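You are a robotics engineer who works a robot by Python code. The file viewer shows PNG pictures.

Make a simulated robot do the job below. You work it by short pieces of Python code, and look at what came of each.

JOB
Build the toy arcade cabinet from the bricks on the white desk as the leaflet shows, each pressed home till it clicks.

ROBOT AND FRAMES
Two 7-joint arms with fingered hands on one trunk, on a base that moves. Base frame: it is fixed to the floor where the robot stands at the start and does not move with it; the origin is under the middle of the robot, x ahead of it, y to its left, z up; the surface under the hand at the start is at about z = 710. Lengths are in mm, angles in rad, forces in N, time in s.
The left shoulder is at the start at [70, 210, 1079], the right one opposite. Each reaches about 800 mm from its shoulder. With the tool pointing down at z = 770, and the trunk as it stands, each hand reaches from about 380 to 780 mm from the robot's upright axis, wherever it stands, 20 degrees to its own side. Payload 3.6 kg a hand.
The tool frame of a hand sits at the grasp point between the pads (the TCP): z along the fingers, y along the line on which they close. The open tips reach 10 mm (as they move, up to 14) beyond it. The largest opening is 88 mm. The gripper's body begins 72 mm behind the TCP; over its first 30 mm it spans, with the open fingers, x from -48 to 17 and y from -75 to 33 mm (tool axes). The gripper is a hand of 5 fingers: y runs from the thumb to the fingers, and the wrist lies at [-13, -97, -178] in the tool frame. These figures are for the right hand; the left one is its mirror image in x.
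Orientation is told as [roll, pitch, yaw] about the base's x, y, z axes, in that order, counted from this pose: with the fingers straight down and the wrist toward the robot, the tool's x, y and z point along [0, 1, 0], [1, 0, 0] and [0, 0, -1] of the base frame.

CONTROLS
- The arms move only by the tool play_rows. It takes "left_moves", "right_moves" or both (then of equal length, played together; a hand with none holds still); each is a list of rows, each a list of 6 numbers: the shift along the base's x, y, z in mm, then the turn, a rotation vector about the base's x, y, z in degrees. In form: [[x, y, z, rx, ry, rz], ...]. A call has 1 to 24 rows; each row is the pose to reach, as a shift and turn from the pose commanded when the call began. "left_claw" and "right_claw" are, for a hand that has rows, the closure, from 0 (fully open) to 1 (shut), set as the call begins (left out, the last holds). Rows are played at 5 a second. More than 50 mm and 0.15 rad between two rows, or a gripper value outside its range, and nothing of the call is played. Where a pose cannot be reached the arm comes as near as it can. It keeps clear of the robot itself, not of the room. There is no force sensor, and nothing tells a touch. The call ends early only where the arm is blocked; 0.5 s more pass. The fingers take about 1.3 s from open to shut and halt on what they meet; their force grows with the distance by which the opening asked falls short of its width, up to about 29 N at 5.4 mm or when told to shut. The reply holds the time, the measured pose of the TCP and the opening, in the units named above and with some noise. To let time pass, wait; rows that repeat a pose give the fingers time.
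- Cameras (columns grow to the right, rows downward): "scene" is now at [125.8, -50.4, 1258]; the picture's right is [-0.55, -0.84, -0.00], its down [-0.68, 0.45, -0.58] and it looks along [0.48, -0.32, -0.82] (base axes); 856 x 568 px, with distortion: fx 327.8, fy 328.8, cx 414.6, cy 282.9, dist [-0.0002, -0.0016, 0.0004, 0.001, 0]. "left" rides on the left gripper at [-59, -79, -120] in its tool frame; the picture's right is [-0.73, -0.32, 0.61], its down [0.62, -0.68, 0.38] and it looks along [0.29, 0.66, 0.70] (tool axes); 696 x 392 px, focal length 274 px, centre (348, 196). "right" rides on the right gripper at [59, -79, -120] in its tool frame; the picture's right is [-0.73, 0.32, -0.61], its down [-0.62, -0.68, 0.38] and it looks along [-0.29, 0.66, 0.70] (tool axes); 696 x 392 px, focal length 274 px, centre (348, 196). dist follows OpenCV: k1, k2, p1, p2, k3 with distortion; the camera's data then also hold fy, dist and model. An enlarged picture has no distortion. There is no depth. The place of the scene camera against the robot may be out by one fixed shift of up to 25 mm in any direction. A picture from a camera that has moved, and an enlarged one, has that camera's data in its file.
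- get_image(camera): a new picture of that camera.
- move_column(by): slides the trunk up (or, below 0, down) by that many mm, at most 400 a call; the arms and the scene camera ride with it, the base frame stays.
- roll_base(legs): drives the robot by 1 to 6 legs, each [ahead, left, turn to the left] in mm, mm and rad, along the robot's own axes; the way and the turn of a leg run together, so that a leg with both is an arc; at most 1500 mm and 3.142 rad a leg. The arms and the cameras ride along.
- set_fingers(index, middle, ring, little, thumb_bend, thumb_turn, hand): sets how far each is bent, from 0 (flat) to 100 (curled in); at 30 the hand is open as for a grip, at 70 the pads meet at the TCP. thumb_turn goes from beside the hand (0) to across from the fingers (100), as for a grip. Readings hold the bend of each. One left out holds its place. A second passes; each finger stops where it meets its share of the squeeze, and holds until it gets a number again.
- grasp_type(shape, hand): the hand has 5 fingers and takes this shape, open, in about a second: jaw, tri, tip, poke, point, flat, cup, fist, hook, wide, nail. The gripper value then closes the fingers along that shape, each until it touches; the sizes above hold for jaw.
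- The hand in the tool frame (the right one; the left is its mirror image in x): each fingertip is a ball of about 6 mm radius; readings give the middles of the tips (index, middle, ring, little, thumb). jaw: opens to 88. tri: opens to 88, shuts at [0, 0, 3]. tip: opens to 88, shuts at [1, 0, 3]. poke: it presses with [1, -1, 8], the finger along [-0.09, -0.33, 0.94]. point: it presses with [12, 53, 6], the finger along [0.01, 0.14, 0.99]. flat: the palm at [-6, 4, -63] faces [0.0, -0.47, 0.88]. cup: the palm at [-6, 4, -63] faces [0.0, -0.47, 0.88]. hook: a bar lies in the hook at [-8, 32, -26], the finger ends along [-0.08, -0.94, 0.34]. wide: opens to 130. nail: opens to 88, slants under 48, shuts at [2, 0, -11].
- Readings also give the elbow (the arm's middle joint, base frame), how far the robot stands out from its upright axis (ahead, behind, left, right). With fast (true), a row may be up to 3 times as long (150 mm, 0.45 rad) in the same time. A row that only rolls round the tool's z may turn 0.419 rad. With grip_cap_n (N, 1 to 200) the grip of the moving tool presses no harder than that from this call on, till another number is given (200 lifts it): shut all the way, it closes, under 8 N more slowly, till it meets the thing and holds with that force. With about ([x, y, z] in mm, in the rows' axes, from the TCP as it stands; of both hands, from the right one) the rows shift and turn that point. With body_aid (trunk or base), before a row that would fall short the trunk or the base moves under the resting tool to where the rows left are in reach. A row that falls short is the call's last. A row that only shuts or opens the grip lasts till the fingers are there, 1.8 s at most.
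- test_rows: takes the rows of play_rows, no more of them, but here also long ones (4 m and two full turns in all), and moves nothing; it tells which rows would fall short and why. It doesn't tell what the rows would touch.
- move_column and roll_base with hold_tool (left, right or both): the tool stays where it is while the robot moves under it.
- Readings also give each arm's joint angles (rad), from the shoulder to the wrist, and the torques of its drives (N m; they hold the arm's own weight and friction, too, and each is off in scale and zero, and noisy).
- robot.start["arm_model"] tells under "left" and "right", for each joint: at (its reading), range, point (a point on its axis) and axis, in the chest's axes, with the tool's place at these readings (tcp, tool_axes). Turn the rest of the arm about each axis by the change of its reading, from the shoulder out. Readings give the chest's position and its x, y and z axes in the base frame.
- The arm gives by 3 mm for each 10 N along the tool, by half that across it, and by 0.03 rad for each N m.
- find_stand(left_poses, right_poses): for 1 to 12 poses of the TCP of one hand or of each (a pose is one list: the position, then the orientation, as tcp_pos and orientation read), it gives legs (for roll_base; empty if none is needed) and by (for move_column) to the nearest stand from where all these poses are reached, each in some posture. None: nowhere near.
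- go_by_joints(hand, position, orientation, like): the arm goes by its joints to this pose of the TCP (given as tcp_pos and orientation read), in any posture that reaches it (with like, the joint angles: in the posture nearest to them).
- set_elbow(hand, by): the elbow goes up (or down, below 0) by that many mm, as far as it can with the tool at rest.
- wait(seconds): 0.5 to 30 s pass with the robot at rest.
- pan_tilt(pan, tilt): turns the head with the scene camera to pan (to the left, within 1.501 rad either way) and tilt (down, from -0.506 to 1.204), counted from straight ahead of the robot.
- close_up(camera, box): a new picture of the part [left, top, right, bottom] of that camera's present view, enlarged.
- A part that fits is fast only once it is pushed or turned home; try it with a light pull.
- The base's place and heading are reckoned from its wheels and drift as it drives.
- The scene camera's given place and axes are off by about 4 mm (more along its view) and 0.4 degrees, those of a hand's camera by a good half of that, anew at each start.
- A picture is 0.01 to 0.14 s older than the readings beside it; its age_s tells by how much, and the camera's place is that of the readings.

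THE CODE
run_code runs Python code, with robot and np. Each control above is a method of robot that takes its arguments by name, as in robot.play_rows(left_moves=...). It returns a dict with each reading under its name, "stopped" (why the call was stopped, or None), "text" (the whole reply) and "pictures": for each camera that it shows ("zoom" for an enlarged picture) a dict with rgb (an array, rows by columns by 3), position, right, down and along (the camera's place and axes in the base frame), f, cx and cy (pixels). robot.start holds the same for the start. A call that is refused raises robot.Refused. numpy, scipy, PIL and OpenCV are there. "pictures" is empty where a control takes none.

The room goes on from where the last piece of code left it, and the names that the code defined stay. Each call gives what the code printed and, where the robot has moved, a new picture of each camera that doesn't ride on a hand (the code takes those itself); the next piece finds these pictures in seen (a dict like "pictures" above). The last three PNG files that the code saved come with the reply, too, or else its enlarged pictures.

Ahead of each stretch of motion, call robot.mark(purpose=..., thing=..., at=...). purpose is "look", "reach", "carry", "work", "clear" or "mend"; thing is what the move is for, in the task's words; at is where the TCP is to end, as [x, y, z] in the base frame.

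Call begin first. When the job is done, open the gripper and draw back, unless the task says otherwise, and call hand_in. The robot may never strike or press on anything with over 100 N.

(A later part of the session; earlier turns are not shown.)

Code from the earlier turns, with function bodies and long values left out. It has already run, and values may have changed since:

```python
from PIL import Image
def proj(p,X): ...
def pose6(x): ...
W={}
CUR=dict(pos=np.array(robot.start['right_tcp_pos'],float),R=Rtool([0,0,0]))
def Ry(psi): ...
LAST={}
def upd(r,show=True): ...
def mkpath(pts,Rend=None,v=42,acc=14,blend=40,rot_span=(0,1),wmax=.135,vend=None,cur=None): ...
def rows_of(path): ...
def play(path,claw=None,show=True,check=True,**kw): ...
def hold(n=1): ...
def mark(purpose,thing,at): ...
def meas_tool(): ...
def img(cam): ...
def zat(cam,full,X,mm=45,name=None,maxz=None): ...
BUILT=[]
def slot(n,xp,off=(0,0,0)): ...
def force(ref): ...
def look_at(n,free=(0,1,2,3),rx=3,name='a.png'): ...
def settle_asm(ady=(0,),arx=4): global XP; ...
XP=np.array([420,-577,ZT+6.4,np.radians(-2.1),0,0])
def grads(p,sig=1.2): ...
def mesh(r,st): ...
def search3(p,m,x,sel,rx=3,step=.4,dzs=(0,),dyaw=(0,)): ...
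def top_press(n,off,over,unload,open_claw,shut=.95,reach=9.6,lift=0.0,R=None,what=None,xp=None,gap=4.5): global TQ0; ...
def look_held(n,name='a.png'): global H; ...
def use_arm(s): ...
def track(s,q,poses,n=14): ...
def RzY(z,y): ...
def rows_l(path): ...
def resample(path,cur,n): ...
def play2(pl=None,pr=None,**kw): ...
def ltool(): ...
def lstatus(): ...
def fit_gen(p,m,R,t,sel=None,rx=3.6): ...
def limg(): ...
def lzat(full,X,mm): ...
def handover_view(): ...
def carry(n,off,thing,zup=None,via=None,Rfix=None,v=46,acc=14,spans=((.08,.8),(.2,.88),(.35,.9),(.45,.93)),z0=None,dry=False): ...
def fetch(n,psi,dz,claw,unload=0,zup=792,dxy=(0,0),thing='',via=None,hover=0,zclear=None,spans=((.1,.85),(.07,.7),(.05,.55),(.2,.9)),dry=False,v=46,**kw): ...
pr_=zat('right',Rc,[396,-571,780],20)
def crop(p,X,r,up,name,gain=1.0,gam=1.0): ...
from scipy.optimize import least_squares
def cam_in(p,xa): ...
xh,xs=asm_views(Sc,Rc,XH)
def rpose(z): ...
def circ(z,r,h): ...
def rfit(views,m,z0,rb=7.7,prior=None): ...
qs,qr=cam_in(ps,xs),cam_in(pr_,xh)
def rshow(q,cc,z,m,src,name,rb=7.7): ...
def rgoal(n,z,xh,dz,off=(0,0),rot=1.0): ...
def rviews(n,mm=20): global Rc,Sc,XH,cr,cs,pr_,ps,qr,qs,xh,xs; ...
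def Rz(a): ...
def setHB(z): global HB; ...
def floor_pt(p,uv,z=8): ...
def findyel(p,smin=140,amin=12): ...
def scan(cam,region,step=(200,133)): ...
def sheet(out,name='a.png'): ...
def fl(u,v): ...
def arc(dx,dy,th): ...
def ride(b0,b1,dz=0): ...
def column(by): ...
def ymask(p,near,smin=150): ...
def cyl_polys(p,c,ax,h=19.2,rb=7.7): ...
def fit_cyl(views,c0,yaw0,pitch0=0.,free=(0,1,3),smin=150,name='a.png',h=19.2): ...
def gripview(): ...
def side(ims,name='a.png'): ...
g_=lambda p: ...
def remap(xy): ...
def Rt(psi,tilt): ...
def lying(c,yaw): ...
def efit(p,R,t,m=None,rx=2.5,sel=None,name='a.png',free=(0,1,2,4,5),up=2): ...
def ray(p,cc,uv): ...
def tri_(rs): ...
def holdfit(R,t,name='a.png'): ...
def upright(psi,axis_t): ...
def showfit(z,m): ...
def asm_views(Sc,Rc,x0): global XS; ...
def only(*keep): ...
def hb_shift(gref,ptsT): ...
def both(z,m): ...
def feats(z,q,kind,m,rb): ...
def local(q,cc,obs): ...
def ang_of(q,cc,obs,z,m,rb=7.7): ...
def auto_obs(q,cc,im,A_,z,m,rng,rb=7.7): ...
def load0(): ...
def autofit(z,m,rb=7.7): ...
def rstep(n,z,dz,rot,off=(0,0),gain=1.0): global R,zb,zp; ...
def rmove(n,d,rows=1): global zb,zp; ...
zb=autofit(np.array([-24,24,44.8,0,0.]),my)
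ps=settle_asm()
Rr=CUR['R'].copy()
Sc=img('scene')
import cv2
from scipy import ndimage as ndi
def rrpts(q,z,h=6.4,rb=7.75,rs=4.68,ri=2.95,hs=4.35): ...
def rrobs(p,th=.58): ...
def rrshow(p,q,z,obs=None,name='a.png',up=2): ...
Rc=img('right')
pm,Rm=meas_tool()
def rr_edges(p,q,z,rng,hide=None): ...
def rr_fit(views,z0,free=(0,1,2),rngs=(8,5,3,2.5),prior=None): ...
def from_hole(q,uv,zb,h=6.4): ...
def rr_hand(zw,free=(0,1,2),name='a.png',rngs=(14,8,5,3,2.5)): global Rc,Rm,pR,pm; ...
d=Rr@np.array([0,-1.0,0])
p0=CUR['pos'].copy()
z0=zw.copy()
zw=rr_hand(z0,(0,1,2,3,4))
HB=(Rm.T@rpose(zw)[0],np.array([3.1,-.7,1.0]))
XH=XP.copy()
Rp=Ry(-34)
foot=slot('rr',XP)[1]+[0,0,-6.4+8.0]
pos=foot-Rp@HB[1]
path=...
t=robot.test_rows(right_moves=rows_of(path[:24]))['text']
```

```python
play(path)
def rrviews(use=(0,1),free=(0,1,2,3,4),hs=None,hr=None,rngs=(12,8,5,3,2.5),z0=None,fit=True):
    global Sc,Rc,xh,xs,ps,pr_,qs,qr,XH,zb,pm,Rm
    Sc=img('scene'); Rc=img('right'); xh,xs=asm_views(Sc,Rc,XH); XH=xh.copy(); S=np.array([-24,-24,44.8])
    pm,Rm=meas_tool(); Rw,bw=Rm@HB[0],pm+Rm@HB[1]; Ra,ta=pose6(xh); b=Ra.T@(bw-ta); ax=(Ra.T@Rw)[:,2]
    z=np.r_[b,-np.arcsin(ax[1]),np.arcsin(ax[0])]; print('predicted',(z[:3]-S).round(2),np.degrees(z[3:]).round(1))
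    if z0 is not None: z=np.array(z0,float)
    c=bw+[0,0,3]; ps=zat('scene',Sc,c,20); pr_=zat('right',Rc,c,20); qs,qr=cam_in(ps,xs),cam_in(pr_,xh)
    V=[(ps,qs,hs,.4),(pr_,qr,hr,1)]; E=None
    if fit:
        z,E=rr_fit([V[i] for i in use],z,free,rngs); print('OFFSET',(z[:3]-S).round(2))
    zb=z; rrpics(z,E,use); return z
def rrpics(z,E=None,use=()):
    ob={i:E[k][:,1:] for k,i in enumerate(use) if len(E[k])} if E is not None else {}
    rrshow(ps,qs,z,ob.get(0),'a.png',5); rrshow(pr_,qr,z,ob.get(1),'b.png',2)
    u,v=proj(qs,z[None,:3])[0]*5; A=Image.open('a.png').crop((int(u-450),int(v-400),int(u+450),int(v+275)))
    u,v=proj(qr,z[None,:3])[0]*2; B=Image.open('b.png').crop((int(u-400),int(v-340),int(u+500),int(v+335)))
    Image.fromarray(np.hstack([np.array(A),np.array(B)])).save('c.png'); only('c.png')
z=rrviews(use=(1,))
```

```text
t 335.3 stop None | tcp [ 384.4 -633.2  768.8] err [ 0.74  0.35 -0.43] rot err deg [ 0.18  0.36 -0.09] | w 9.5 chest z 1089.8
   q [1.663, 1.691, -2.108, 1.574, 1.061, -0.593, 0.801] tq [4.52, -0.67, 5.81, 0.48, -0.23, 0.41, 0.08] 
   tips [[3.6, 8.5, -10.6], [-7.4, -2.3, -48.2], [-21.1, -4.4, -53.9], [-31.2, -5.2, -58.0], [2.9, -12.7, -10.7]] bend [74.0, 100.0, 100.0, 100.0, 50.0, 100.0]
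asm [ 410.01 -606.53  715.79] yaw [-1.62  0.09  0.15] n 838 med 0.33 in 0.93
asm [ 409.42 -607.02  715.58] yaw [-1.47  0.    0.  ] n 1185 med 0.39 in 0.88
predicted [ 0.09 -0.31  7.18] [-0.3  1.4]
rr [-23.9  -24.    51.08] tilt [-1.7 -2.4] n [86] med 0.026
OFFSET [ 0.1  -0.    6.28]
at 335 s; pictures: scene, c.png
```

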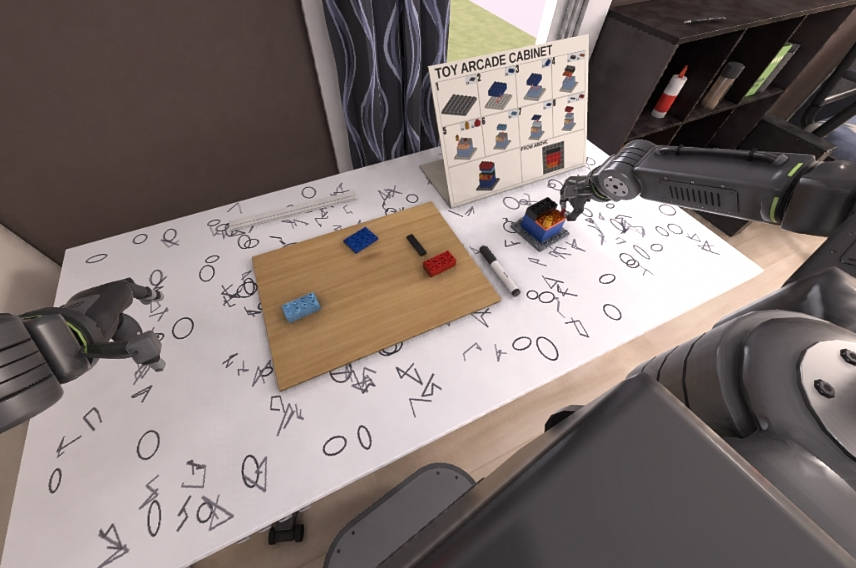

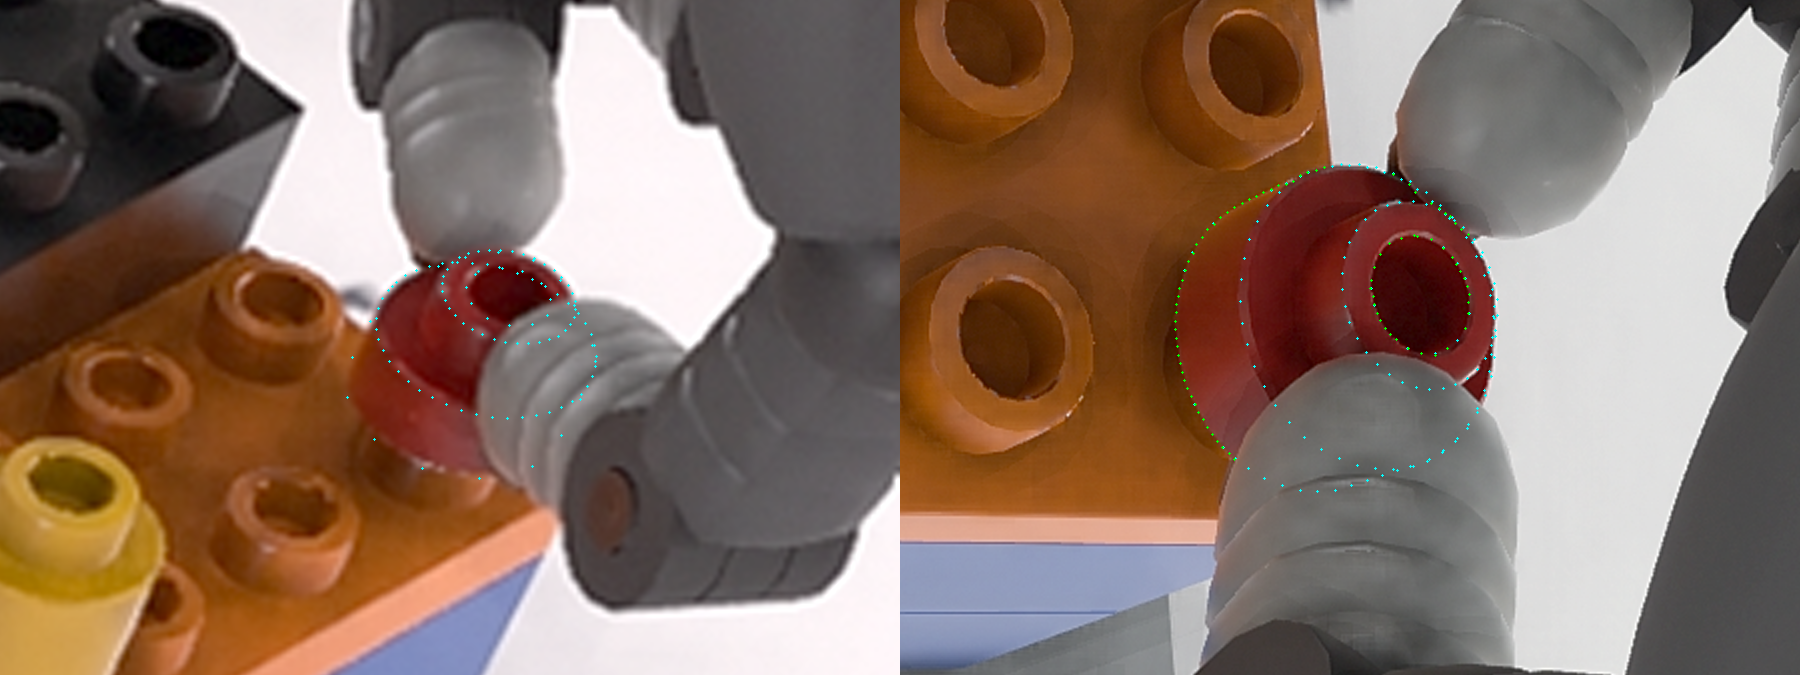

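```python
def stud_bias(p,q,studs,zt=44.8+4.35,sc=1):
    im=cv2.GaussianBlur(255*(p['rgb']/255.)**.7,(0,0),.8); a=np.linspace(0,2*np.pi,48,endpoint=False); out=[]
    for s in studs:
        c=np.array([s[0],s[1],zt]); d=np.zeros(3)
        for rng in (6*sc,3*sc,2.5*sc):
            P=c+d[0]*np.array([1,0,0])+d[1]*np.array([0,1,0])+np.c_[np.cos(a),np.sin(a),0*a]*(2.95+d[2]); U=proj(q,P); U2=proj(q,P+np.c_[np.cos(a),np.sin(a),0*a]*.1); A=[];B=[]
            for i in range(len(a)):
                n=(U2[i]-U[i])/.1; L=np.linalg.norm(n); ts=np.arange(-rng,rng+.01,.25); V=U[i]+ts[:,None]*n/L
                v=np.stack([ndi.map_coordinates(im[...,k],[V[:,1],V[:,0]],order=1) for k in range(3)],1); g=np.linalg.norm(v[4:]-v[:-4],axis=1); j=np.argmax(g)
                if 0<j<len(g)-1 and g[j]>2: A.append([np.cos(a[i]),np.sin(a[i]),1]); B.append(ts[j+2]/L)
            A,B=np.array(A),np.array(B); d=d+least_squares(lambda x:A@x-B,np.zeros(3),loss='cauchy',f_scale=.08).x
        out.append(d)
    return np.array(out)
st=[(-8,-24),(-24,-8),(-8,-8)]
print('hand',stud_bias(pr_,qr,st).round(2)); print('scene',stud_bias(ps,qs,st,sc=.6).round(2))
for fr in ((0,1,2),(0,1,2,3,4)):
    z,E=rr_fit([(ps,qs,None,.5),(pr_,qr,None,1)],zb*[1,1,1,fr[-1]==4,fr[-1]==4],fr,(5,4,3)); print(z[:3]-[-24,-24,44.8])
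rrpics(z,E,(0,1))
```

```text
hand [[-0.1  -0.05  0.  ]
 [-0.1  -0.01  0.02]
 [-0.07 -0.03 -0.01]]
scene [[-0.36 -0.18 -0.04]
 [-0.11  0.03 -0.07]
 [-0.36  0.03 -0.04]]
rr [-24.21 -23.74  51.17] tilt [-0. -0.] n [21, 84] med 0.053
[-0.21  0.26  6.37]
rr [-24.03 -23.73  51.54] tilt [-2.  -2.8] n [22, 84] med 0.029
[-0.03  0.27  6.74]
at 335 s; pictures: c.png
```

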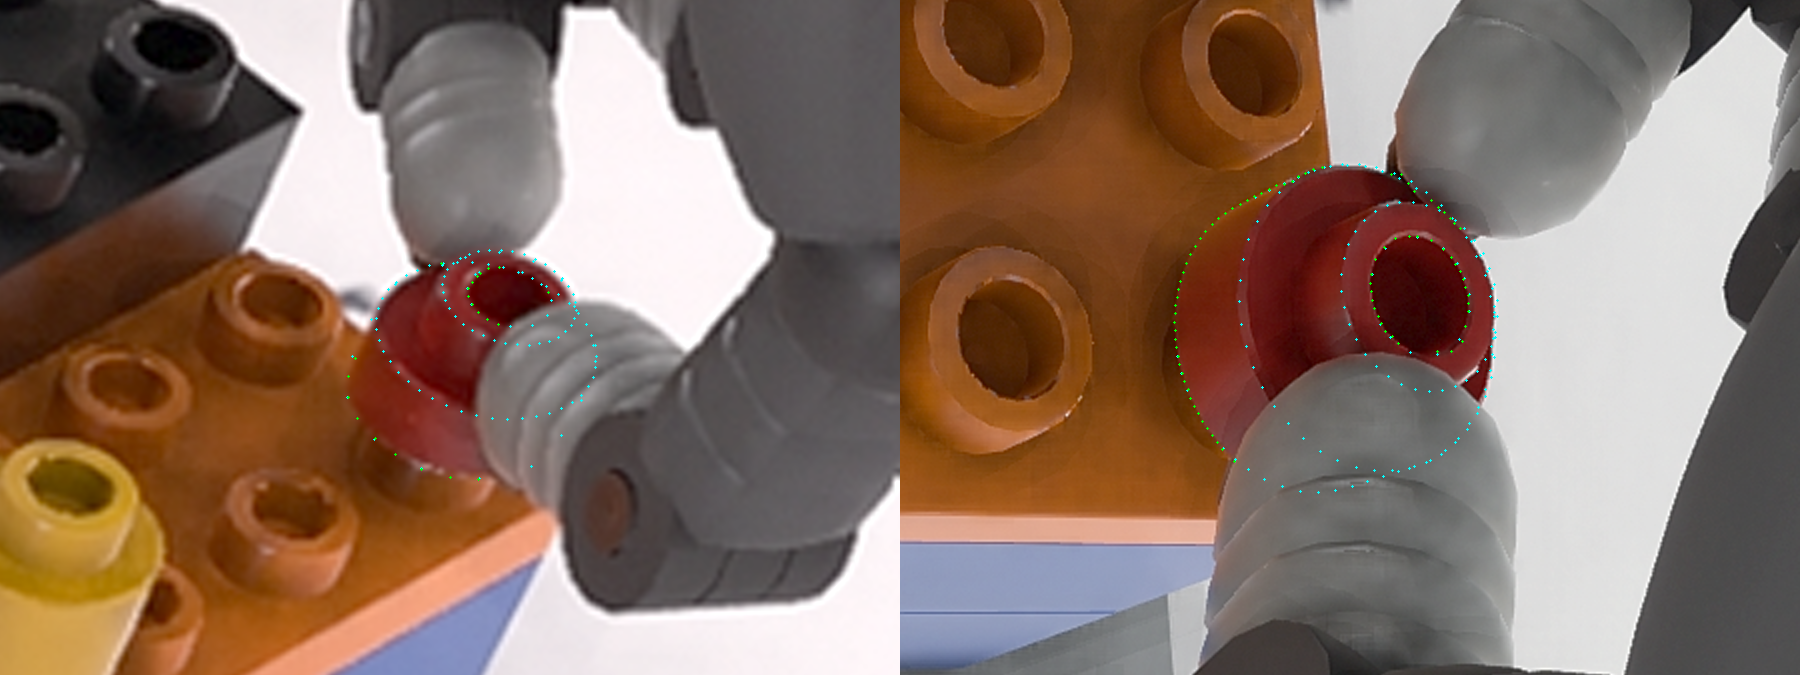

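```python
setHB(z); TQ0=LAST['right_joint torques']
mark('work','press the red round plate home',CUR['pos']+[0,0,-6.5])
p0=CUR['pos'].copy(); play([(p0+[0,-.1,-1.9],Rp),(p0+[0,-.15,-3.3],Rp)]); print(force(TQ0))
z=rrviews(use=(0,1))
```

```text
t 336.0 stop None | tcp [ 383.  -633.7  763.9] err [-0.66  0.   -2.03] rot err deg [ 0.18  0.36 -0.09] | w 9.5 chest z 1089.8
   q [1.658, 1.684, -2.115, 1.567, 1.058, -0.581, 0.808] tq [3.69, -1.35, 5.12, 0.11, -0.2, 0.53, 0.06] 
   tips [[3.6, 8.5, -10.6], [-7.4, -2.3, -48.2], [-21.1, -4.4, -53.9], [-31.2, -5.2, -58.0], [2.9, -12.7, -10.7]] bend [74.0, 100.0, 100.0, 100.0, 50.0, 100.0]
[ 3.47 -1.99 -5.36]
asm [ 408.56 -606.91  714.04] yaw [-1.65  0.08  0.14] n 808 med 0.34 in 0.93
asm [ 409.34 -606.95  715.62] yaw [-1.45  0.    0.  ] n 1185 med 0.39 in 0.88
predicted [0.05 0.12 3.58] [-2.  -2.8]
rr [-24.17 -23.8   48.7 ] tilt [-3.6 -1.6] n [20, 86] med 0.029
OFFSET [-0.17  0.2   3.9 ]
at 336 s; pictures: scene, c.png
```

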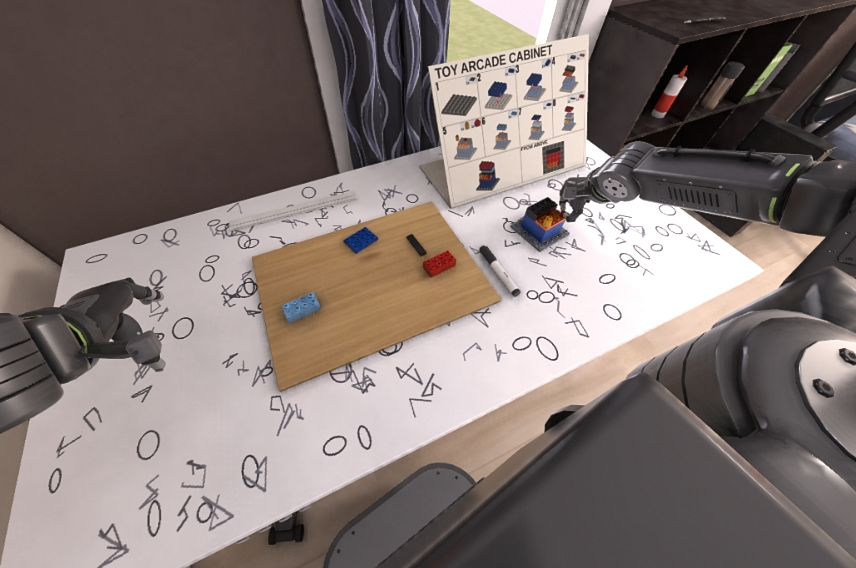

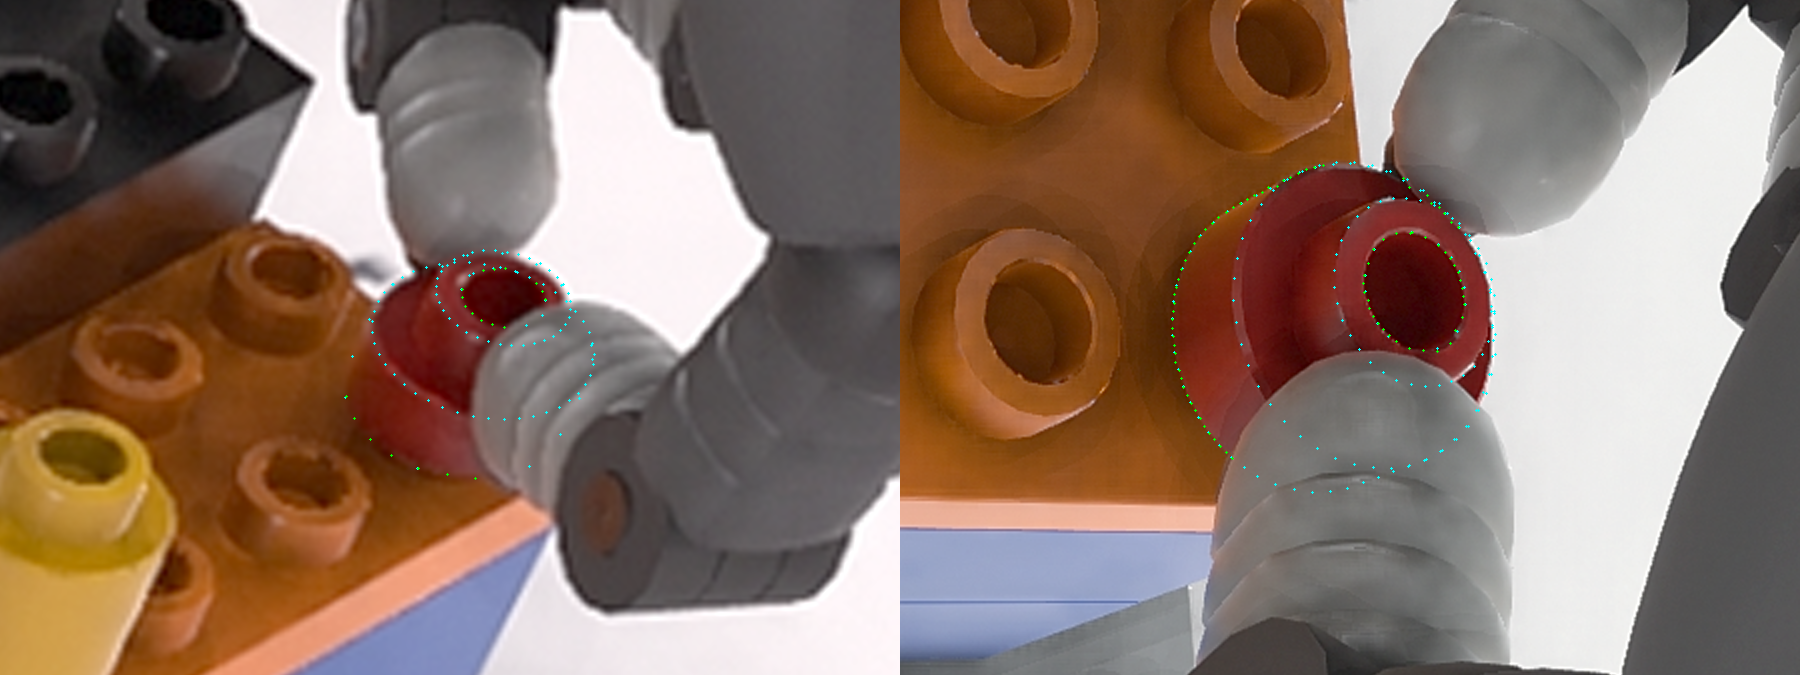

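```python
setHB(z); p0=CUR['pos'].copy(); play([(p0+[0,-.3,-1.6],Rp)]); print(force(TQ0))
z=rrviews(use=(0,1))
```

```text
t 336.4 stop None | tcp [ 382.8 -633.7  764.9] err [-0.86  0.3   0.57] rot err deg [ 0.18  0.36 -0.09] | w 9.6 chest z 1089.9
   q [1.655, 1.681, -2.119, 1.564, 1.058, -0.576, 0.812] tq [2.74, -1.1, 3.97, 0.17, -0.05, 0.25, 0.04] 
   tips [[3.6, 8.5, -10.6], [-7.4, -2.3, -48.2], [-21.1, -4.4, -53.9], [-31.2, -5.2, -58.0], [2.9, -12.7, -10.7]] bend [74.0, 100.0, 100.0, 100.0, 50.0, 100.0]
[ 2.94 -1.82 -7.85]
asm [ 408.11 -606.43  715.76] yaw [-2.11  0.1   0.19] n 813 med 0.33 in 0.93
asm [ 409.19 -606.6   715.54] yaw [-1.93  0.    0.  ] n 1185 med 0.39 in 0.88
predicted [ 0.24 -0.45  3.17] [-3.6 -1.7]
rr [-23.98 -24.41  47.67] tilt [-11.5   4.8] n [28, 90] med 0.029
OFFSET [ 0.02 -0.41  2.87]
at 336 s; pictures: scene, c.png
```

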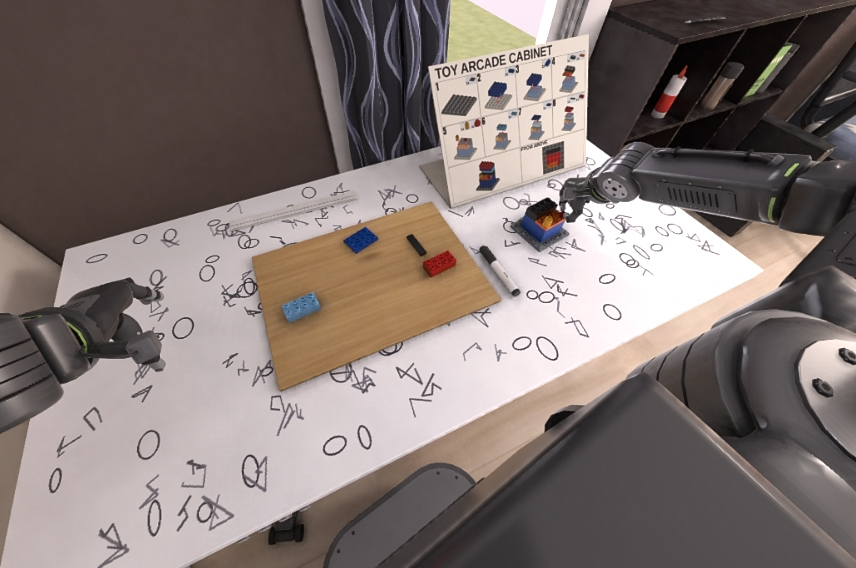

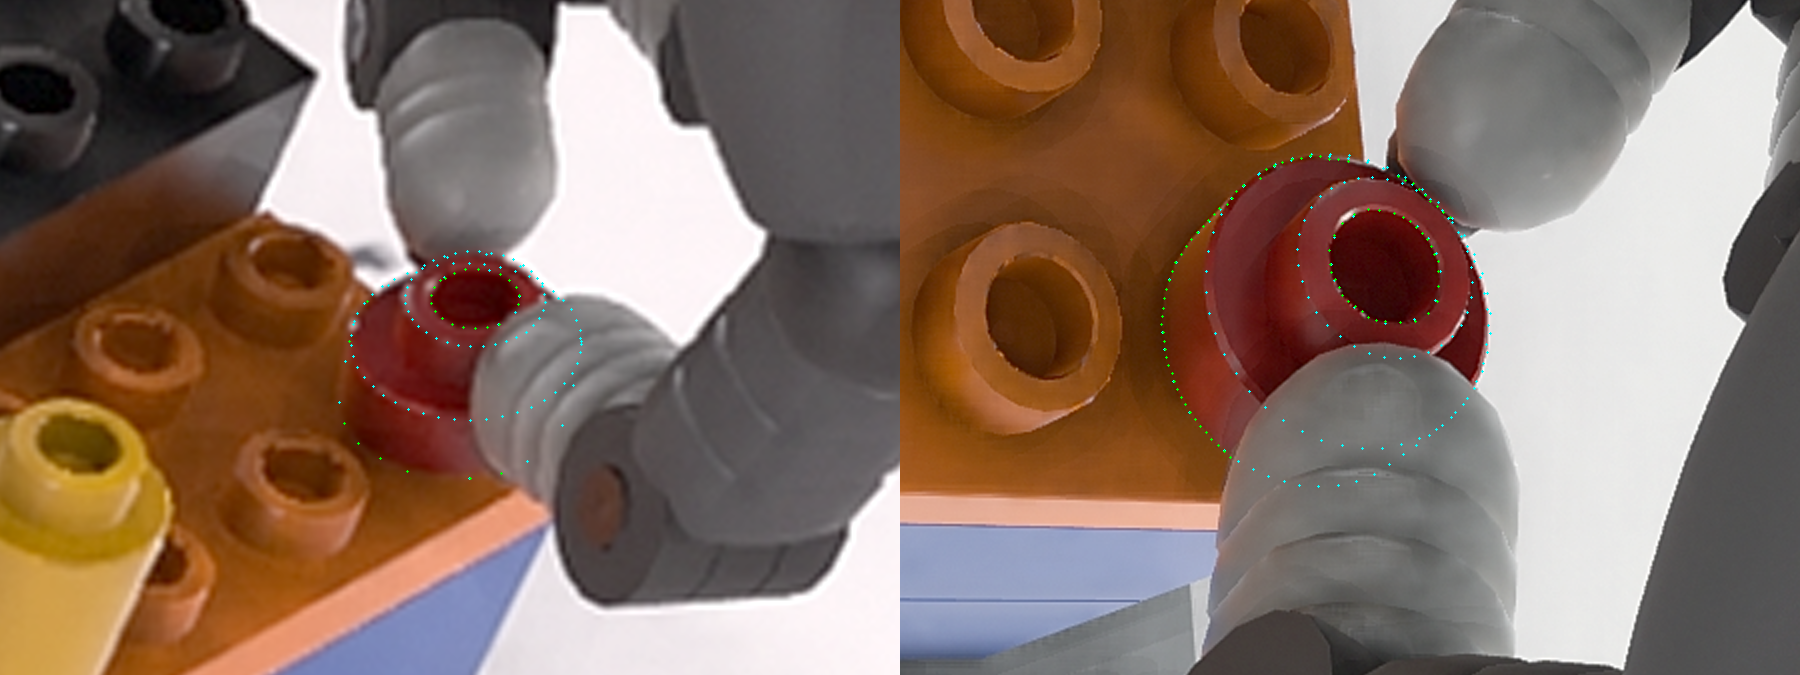

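```python
setHB(z); p0=CUR['pos'].copy(); d=Rp@np.array([-1.2,.2,0]); play([(p0+d,Rp)]); print(force(TQ0))
z=rrviews(use=(0,1),rngs=(16,12,8,5,3,2.5))
```

```text
t 336.7 stop None | tcp [ 382.8 -633.7  764.7] err [-0.36  1.41  0.37] rot err deg [ 0.18  0.36 -0.09] | w 9.6 chest z 1089.9
   q [1.655, 1.681, -2.119, 1.564, 1.058, -0.576, 0.812] tq [3.02, -0.65, 3.95, 0.48, -0.13, 0.15, 0.0] 
   tips [[3.6, 8.5, -10.6], [-7.4, -2.3, -48.2], [-21.1, -4.4, -53.9], [-31.2, -5.2, -58.0], [2.9, -12.7, -10.7]] bend [74.0, 100.0, 100.0, 100.0, 50.0, 100.0]
[ 0.82 -0.53 -5.5 ]
asm [ 408.09 -606.45  715.73] yaw [-2.09  0.1   0.18] n 823 med 0.33 in 0.95
asm [ 409.15 -606.61  715.55] yaw [-1.92  0.    0.  ] n 1181 med 0.39 in 0.89
predicted [ 0.03 -0.37  2.71] [-11.4   4.8]
rr [-23.96 -24.56  47.29] tilt [-11.7   5.5] n [30, 91] med 0.025
OFFSET [ 0.04 -0.56  2.49]
at 337 s; pictures: scene, c.png
```

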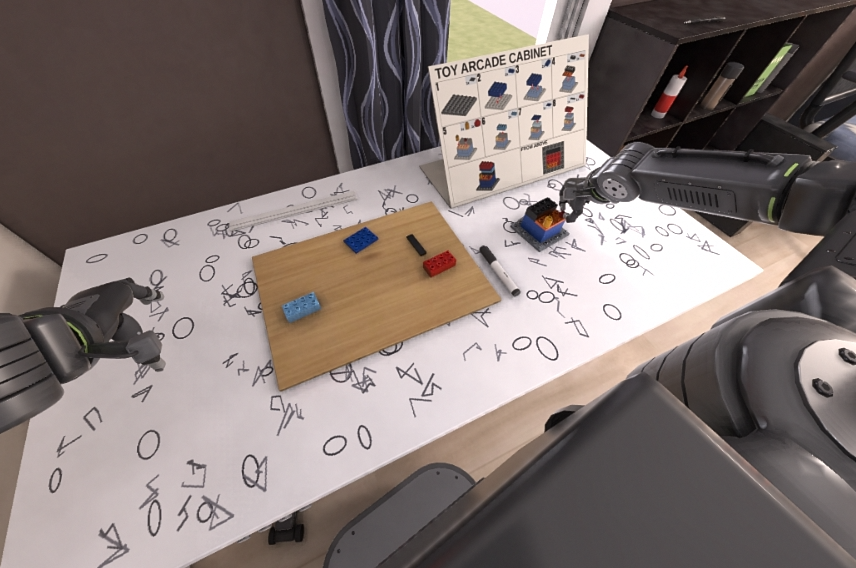

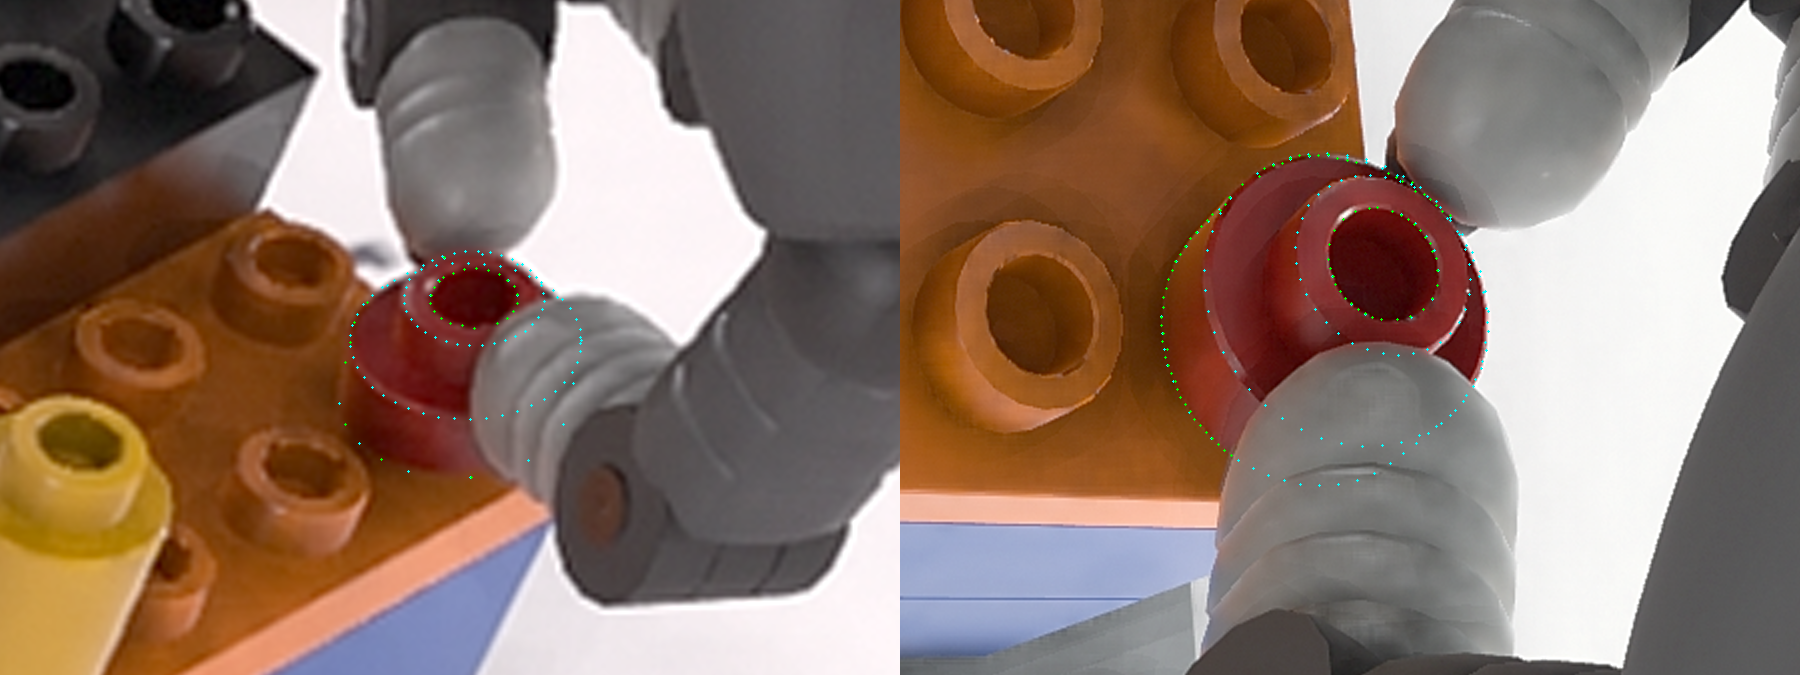

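```python
setHB(z); p0=CUR['pos'].copy(); d=Rp@np.array([-.6,0,0])+[0,0,-1.4]; play([(p0+d,Rp)]); print(force(TQ0))
z=rrviews(use=(0,1),rngs=(16,12,8,5,3,2.5))
```

```text
t 337.3 stop None | tcp [ 383.1 -634.8  760.8] err [ 0.28  0.81 -2.13] rot err deg [ 0.18  0.36 -0.09] | w 9.7 chest z 1089.8
   q [1.651, 1.679, -2.122, 1.557, 1.061, -0.565, 0.808] tq [2.99, -0.53, 4.27, 0.05, -0.13, 0.32, -0.02] 
   tips [[3.6, 8.5, -10.6], [-7.4, -2.3, -48.2], [-21.1, -4.4, -53.9], [-31.2, -5.2, -58.0], [2.9, -12.7, -10.7]] bend [74.0, 100.0, 100.0, 100.0, 50.0, 100.0]
[ 1.36 -1.62 -5.62]
asm [ 409.34 -606.16  713.97] yaw [-2.11  0.08  0.18] n 840 med 0.32 in 0.94
asm [ 409.06 -606.57  715.63] yaw [-1.93  0.    0.  ] n 1190 med 0.38 in 0.9
predicted [-0.83 -2.02  0.34] [-11.7   5.5]
rr [-23.75 -24.38  45.61] tilt [ 2.5 -3.9] n [20, 95] med 0.022
OFFSET [ 0.25 -0.38  0.81]
at 337 s; pictures: scene, c.png
```

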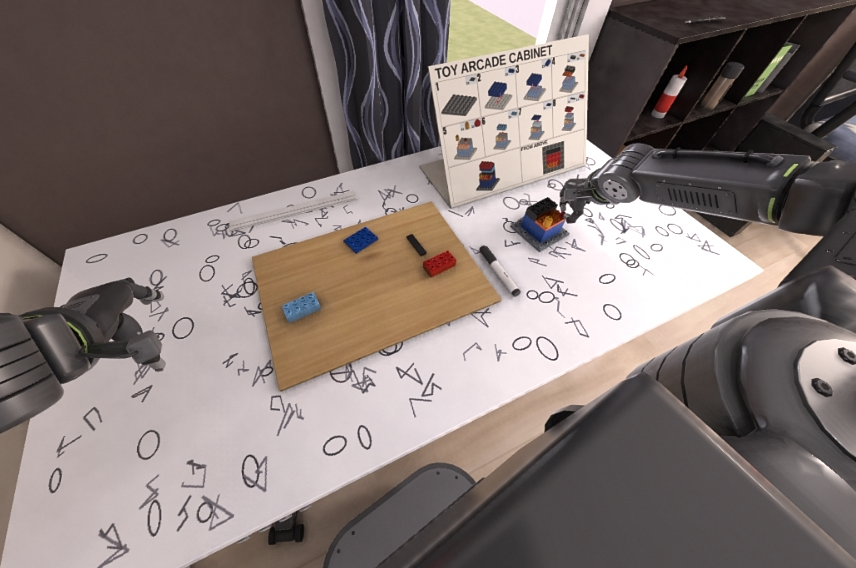

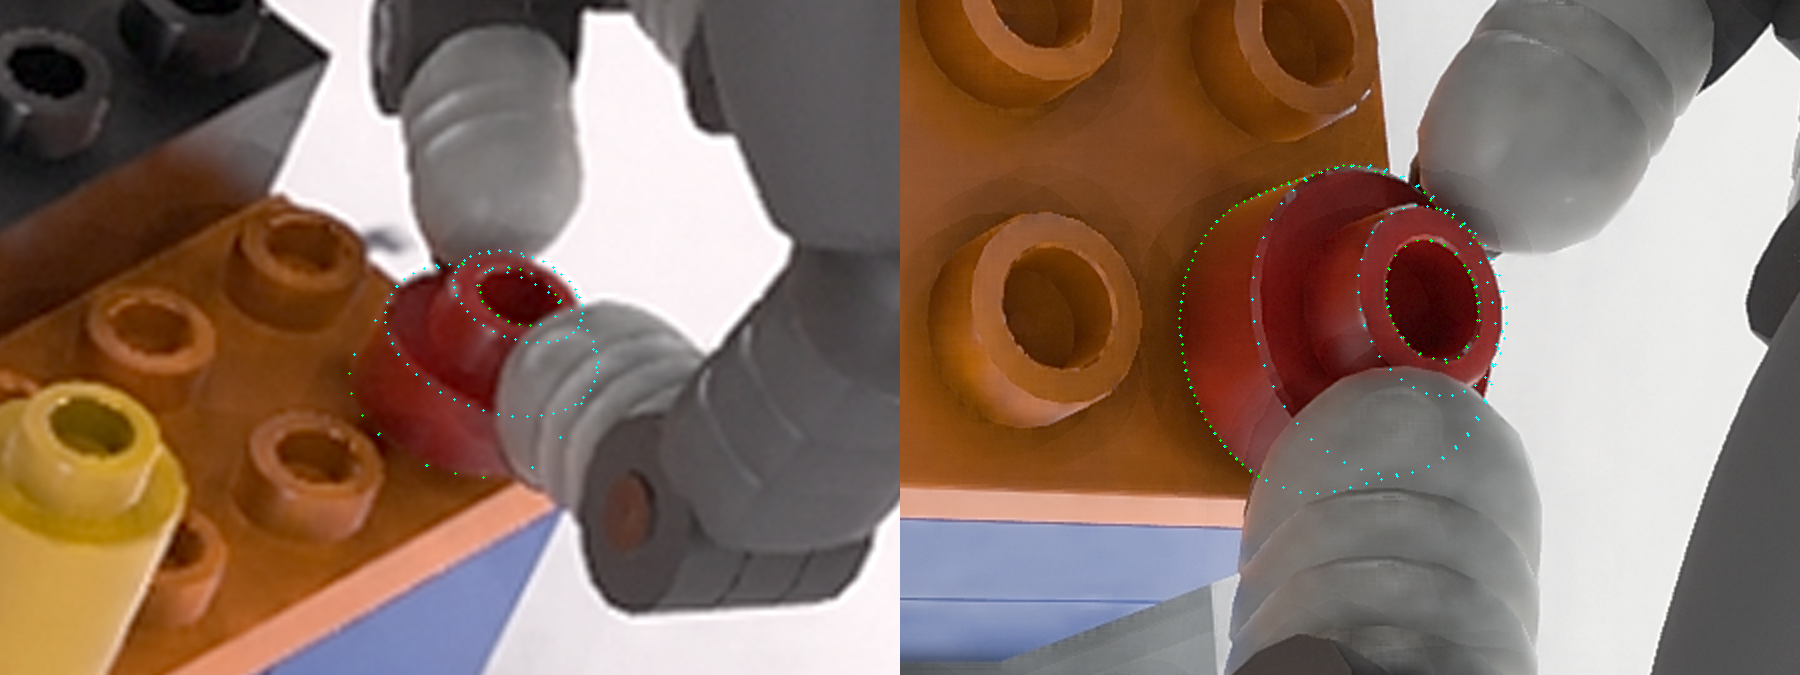

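```python
setHB(z); p0=CUR['pos'].copy(); d=Rp@np.array([.6,0,0]); play([(p0+d+[0,0,-2],Rp),(p0+d+[0,0,-4.5],Rp)]); print(force(TQ0))
z=rrviews(use=(0,1),z0=[-24,-24,44.9,0,0],rngs=(8,5,3,2.5))
```

```text
t 337.9 stop None | tcp [ 383.2 -635.3  762. ] err [ 0.04 -0.19  3.57] rot err deg [ 0.21  0.21 -0.21] | w 10.4 chest z 1091.7
   q [1.648, 1.674, -2.128, 1.553, 1.056, -0.559, 0.82] tq [2.09, -1.48, 2.94, 0.62, 0.12, 0.13, -0.05] 
   tips [[3.6, 8.5, -10.6], [-7.4, -2.3, -48.2], [-21.1, -4.4, -53.9], [-31.2, -5.2, -58.0], [1.9, -12.8, -12.3]] bend [74.0, 100.0, 100.0, 100.0, 50.0, 100.0]
[  3.57  -1.2  -10.85]
asm [ 409.26 -607.1   716.53] yaw [-2.14  0.11  0.12] n 819 med 0.33 in 0.95
asm [ 409.05 -606.46  715.69] yaw [-1.92  0.    0.  ] n 1194 med 0.37 in 0.89
predicted [ 0.48  0.08 -0.5 ] [ 2.5 -4. ]
rr [-23.87 -24.42  44.57] tilt [-0.9 -0.8] n [21, 95] med 0.025
OFFSET [ 0.13 -0.42 -0.23]
at 338 s; pictures: scene, c.png
```

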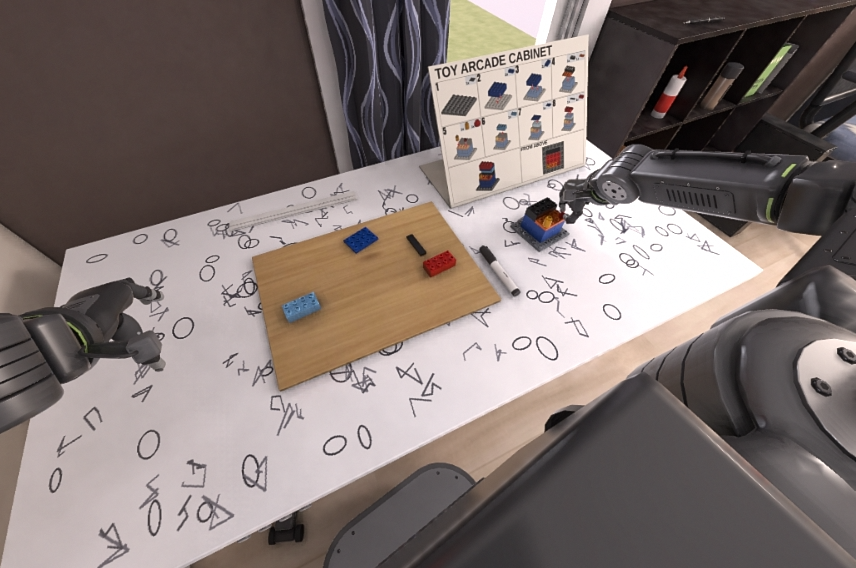

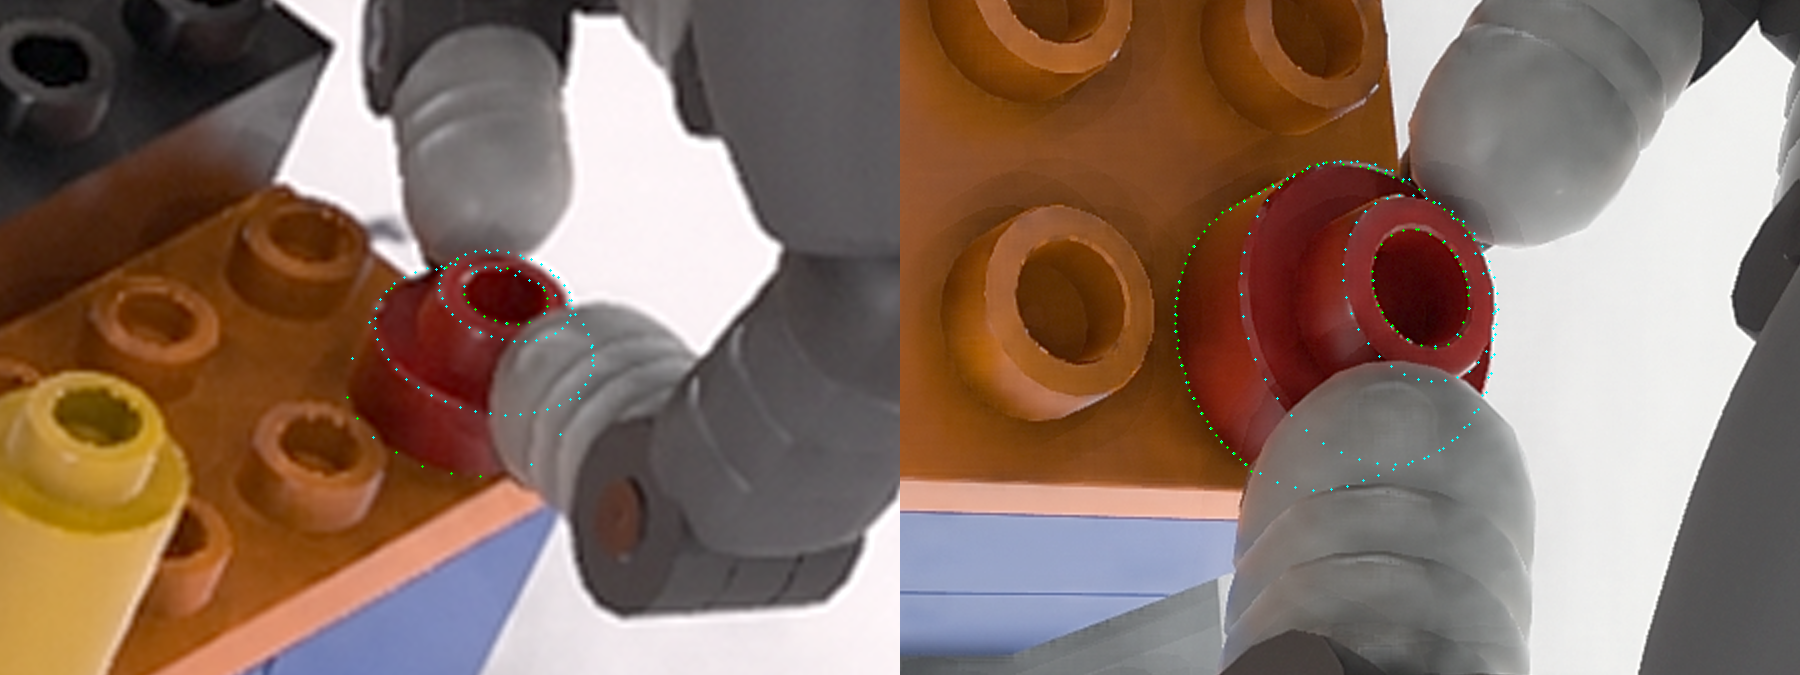

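```python
BUILT.append('rr'); XP[:2]=(XH[:2]+xs[:2])/2; XP[3]=(XH[3]+xs[3])/2; print(XP,W['lb'][1],W['red'][1],W['bp'][1],W['tile'][1])
p0=CUR['pos'].copy(); c={'pos':p0+[0,0,4.5],'R':Rp}
x=W['lb'][1]; psi=np.degrees(x[3])+90; g=np.array([x[0],x[1],x[2]+32])+Ry(psi)@np.array([1.5,0,0]); print(psi,g)
for sp in ((.12,.85),(.3,.95),(.05,.6)):
    path=mkpath([[p0[0],p0[1],820],[g[0],g[1],800],g],Ry(psi),rot_span=sp,vend=7,v=46,blend=30,cur=c)
    t=robot.test_rows(right_moves=rows_of((path+[(g-[0,0,37],Ry(psi))])[:24]))['text']; print(sp,len(path),t[:300])
    if 'every row' in t: break
```

```text
[ 409.15 -606.78  715.43   -0.04    0.      0.  ] [523.64 -63.66 736.36  -1.67   0.     0.  ] [ 455.23 -346.13  736.36   -1.64    0.      0.  ] [ 616.74 -246.41  723.56   -1.44    0.      0.  ] [ 531.99 -340.17  723.56   -0.09    0.      0.  ]
-5.6507376650741605 [523.79 -62.17 768.36]
(0.12, 0.85) 19 every row is in reach
right fingertips at the last pose, as now bent (base frame): [[533.0, -60.0, 742.0], [521.0, -69.0, 779.0], [517.0, -82.0, 785.0], [515.0, -92.0, 789.0], [511.0, -59.0, 743.0]]
at 338 s; pictures: scene
```

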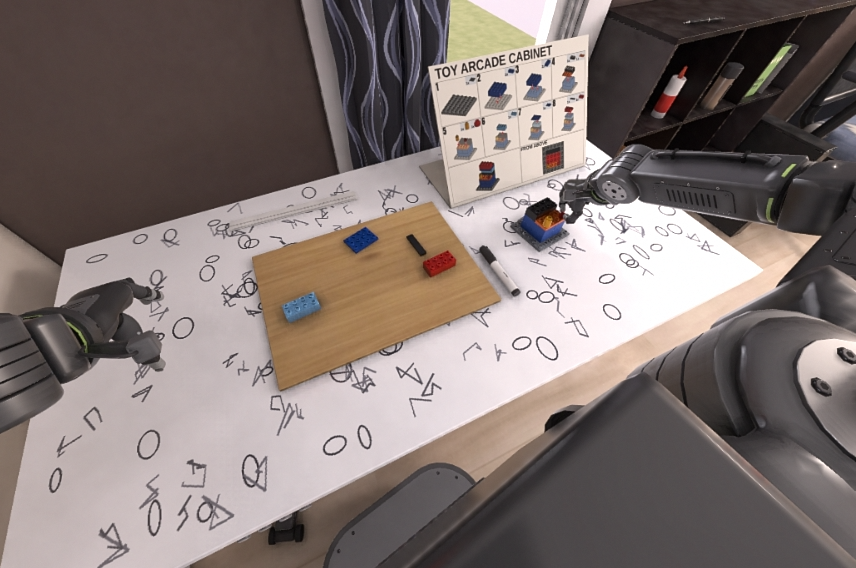

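```python
mark('clear','the red round plate',p0+[0,0,55])
play([(p0+[0,0,2.5],Rp),(c['pos'],Rp)],show=False)
play(hold(1),claw=.78,grip_cap_n=200,show=False)
mark('reach','the light-blue brick',g-[0,0,37])
play(path)
r=robot.grasp_type(shape='tri',hand='right'); upd(r)
ps=settle_asm(); Image.fromarray(ps['rgb']).save('b.png')
y=look_at('lb',name='a.png'); print(y)
```

```text
t 345.2 stop None | tcp [523.4 -63.  770.5] err [-0.39 -0.83  2.14] rot err deg [-0.2   0.31 -0.42] | w 19.4 chest z 1085.4
   q [1.527, 0.41, -1.957, 1.789, 0.747, -1.223, 1.747] tq [12.21, 0.15, 5.34, 0.82, -0.45, 0.05, 0.04] 
   tips [[2.2, 16.3, -9.7], [-6.8, -3.0, -40.4], [-21.2, -6.3, -47.0], [-30.9, -6.7, -51.8], [2.2, -16.6, -11.8]] bend [71.0, 93.0, 95.0, 96.0, 50.0, 100.0]
t 346.1 stop None | tcp [523.3 -63.  770.4] err [-0.49 -0.83  2.04] rot err deg [-0.2   0.31 -0.42] | w 78.6 chest z 1085.4
   q [1.527, 0.41, -1.957, 1.789, 0.747, -1.223, 1.747] tq [12.79, -0.24, 5.27, 0.66, -0.4, -0.02, 0.02] 
   tips [[5.7, 48.5, 4.0], [-7.4, 45.4, 2.7], [-21.2, -6.3, -47.0], [-30.9, -6.7, -51.8], [0.4, -49.2, 2.0]] bend [32.0, 33.0, 95.0, 96.0, 36.0, 98.0]
asm [ 405.49 -607.99  715.43] yaw [-1.76  0.    0.  ] n 236 med 0.77 in 0.6
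asm shift [-3.66 -1.21] 0.27
held [523.13 -64.79 738.13] [-95.69   0.     0.  ] [(275, 0.29, 0.96)]
in tool [-1.67  0.19 32.27] rot [-0.29  0.23 -0.38] vs map [-0.51 -1.13  1.77]
[523.13 -64.79 738.13  -1.67   0.     0.  ]
at 346 s; pictures: scene, b.png, a.png
```

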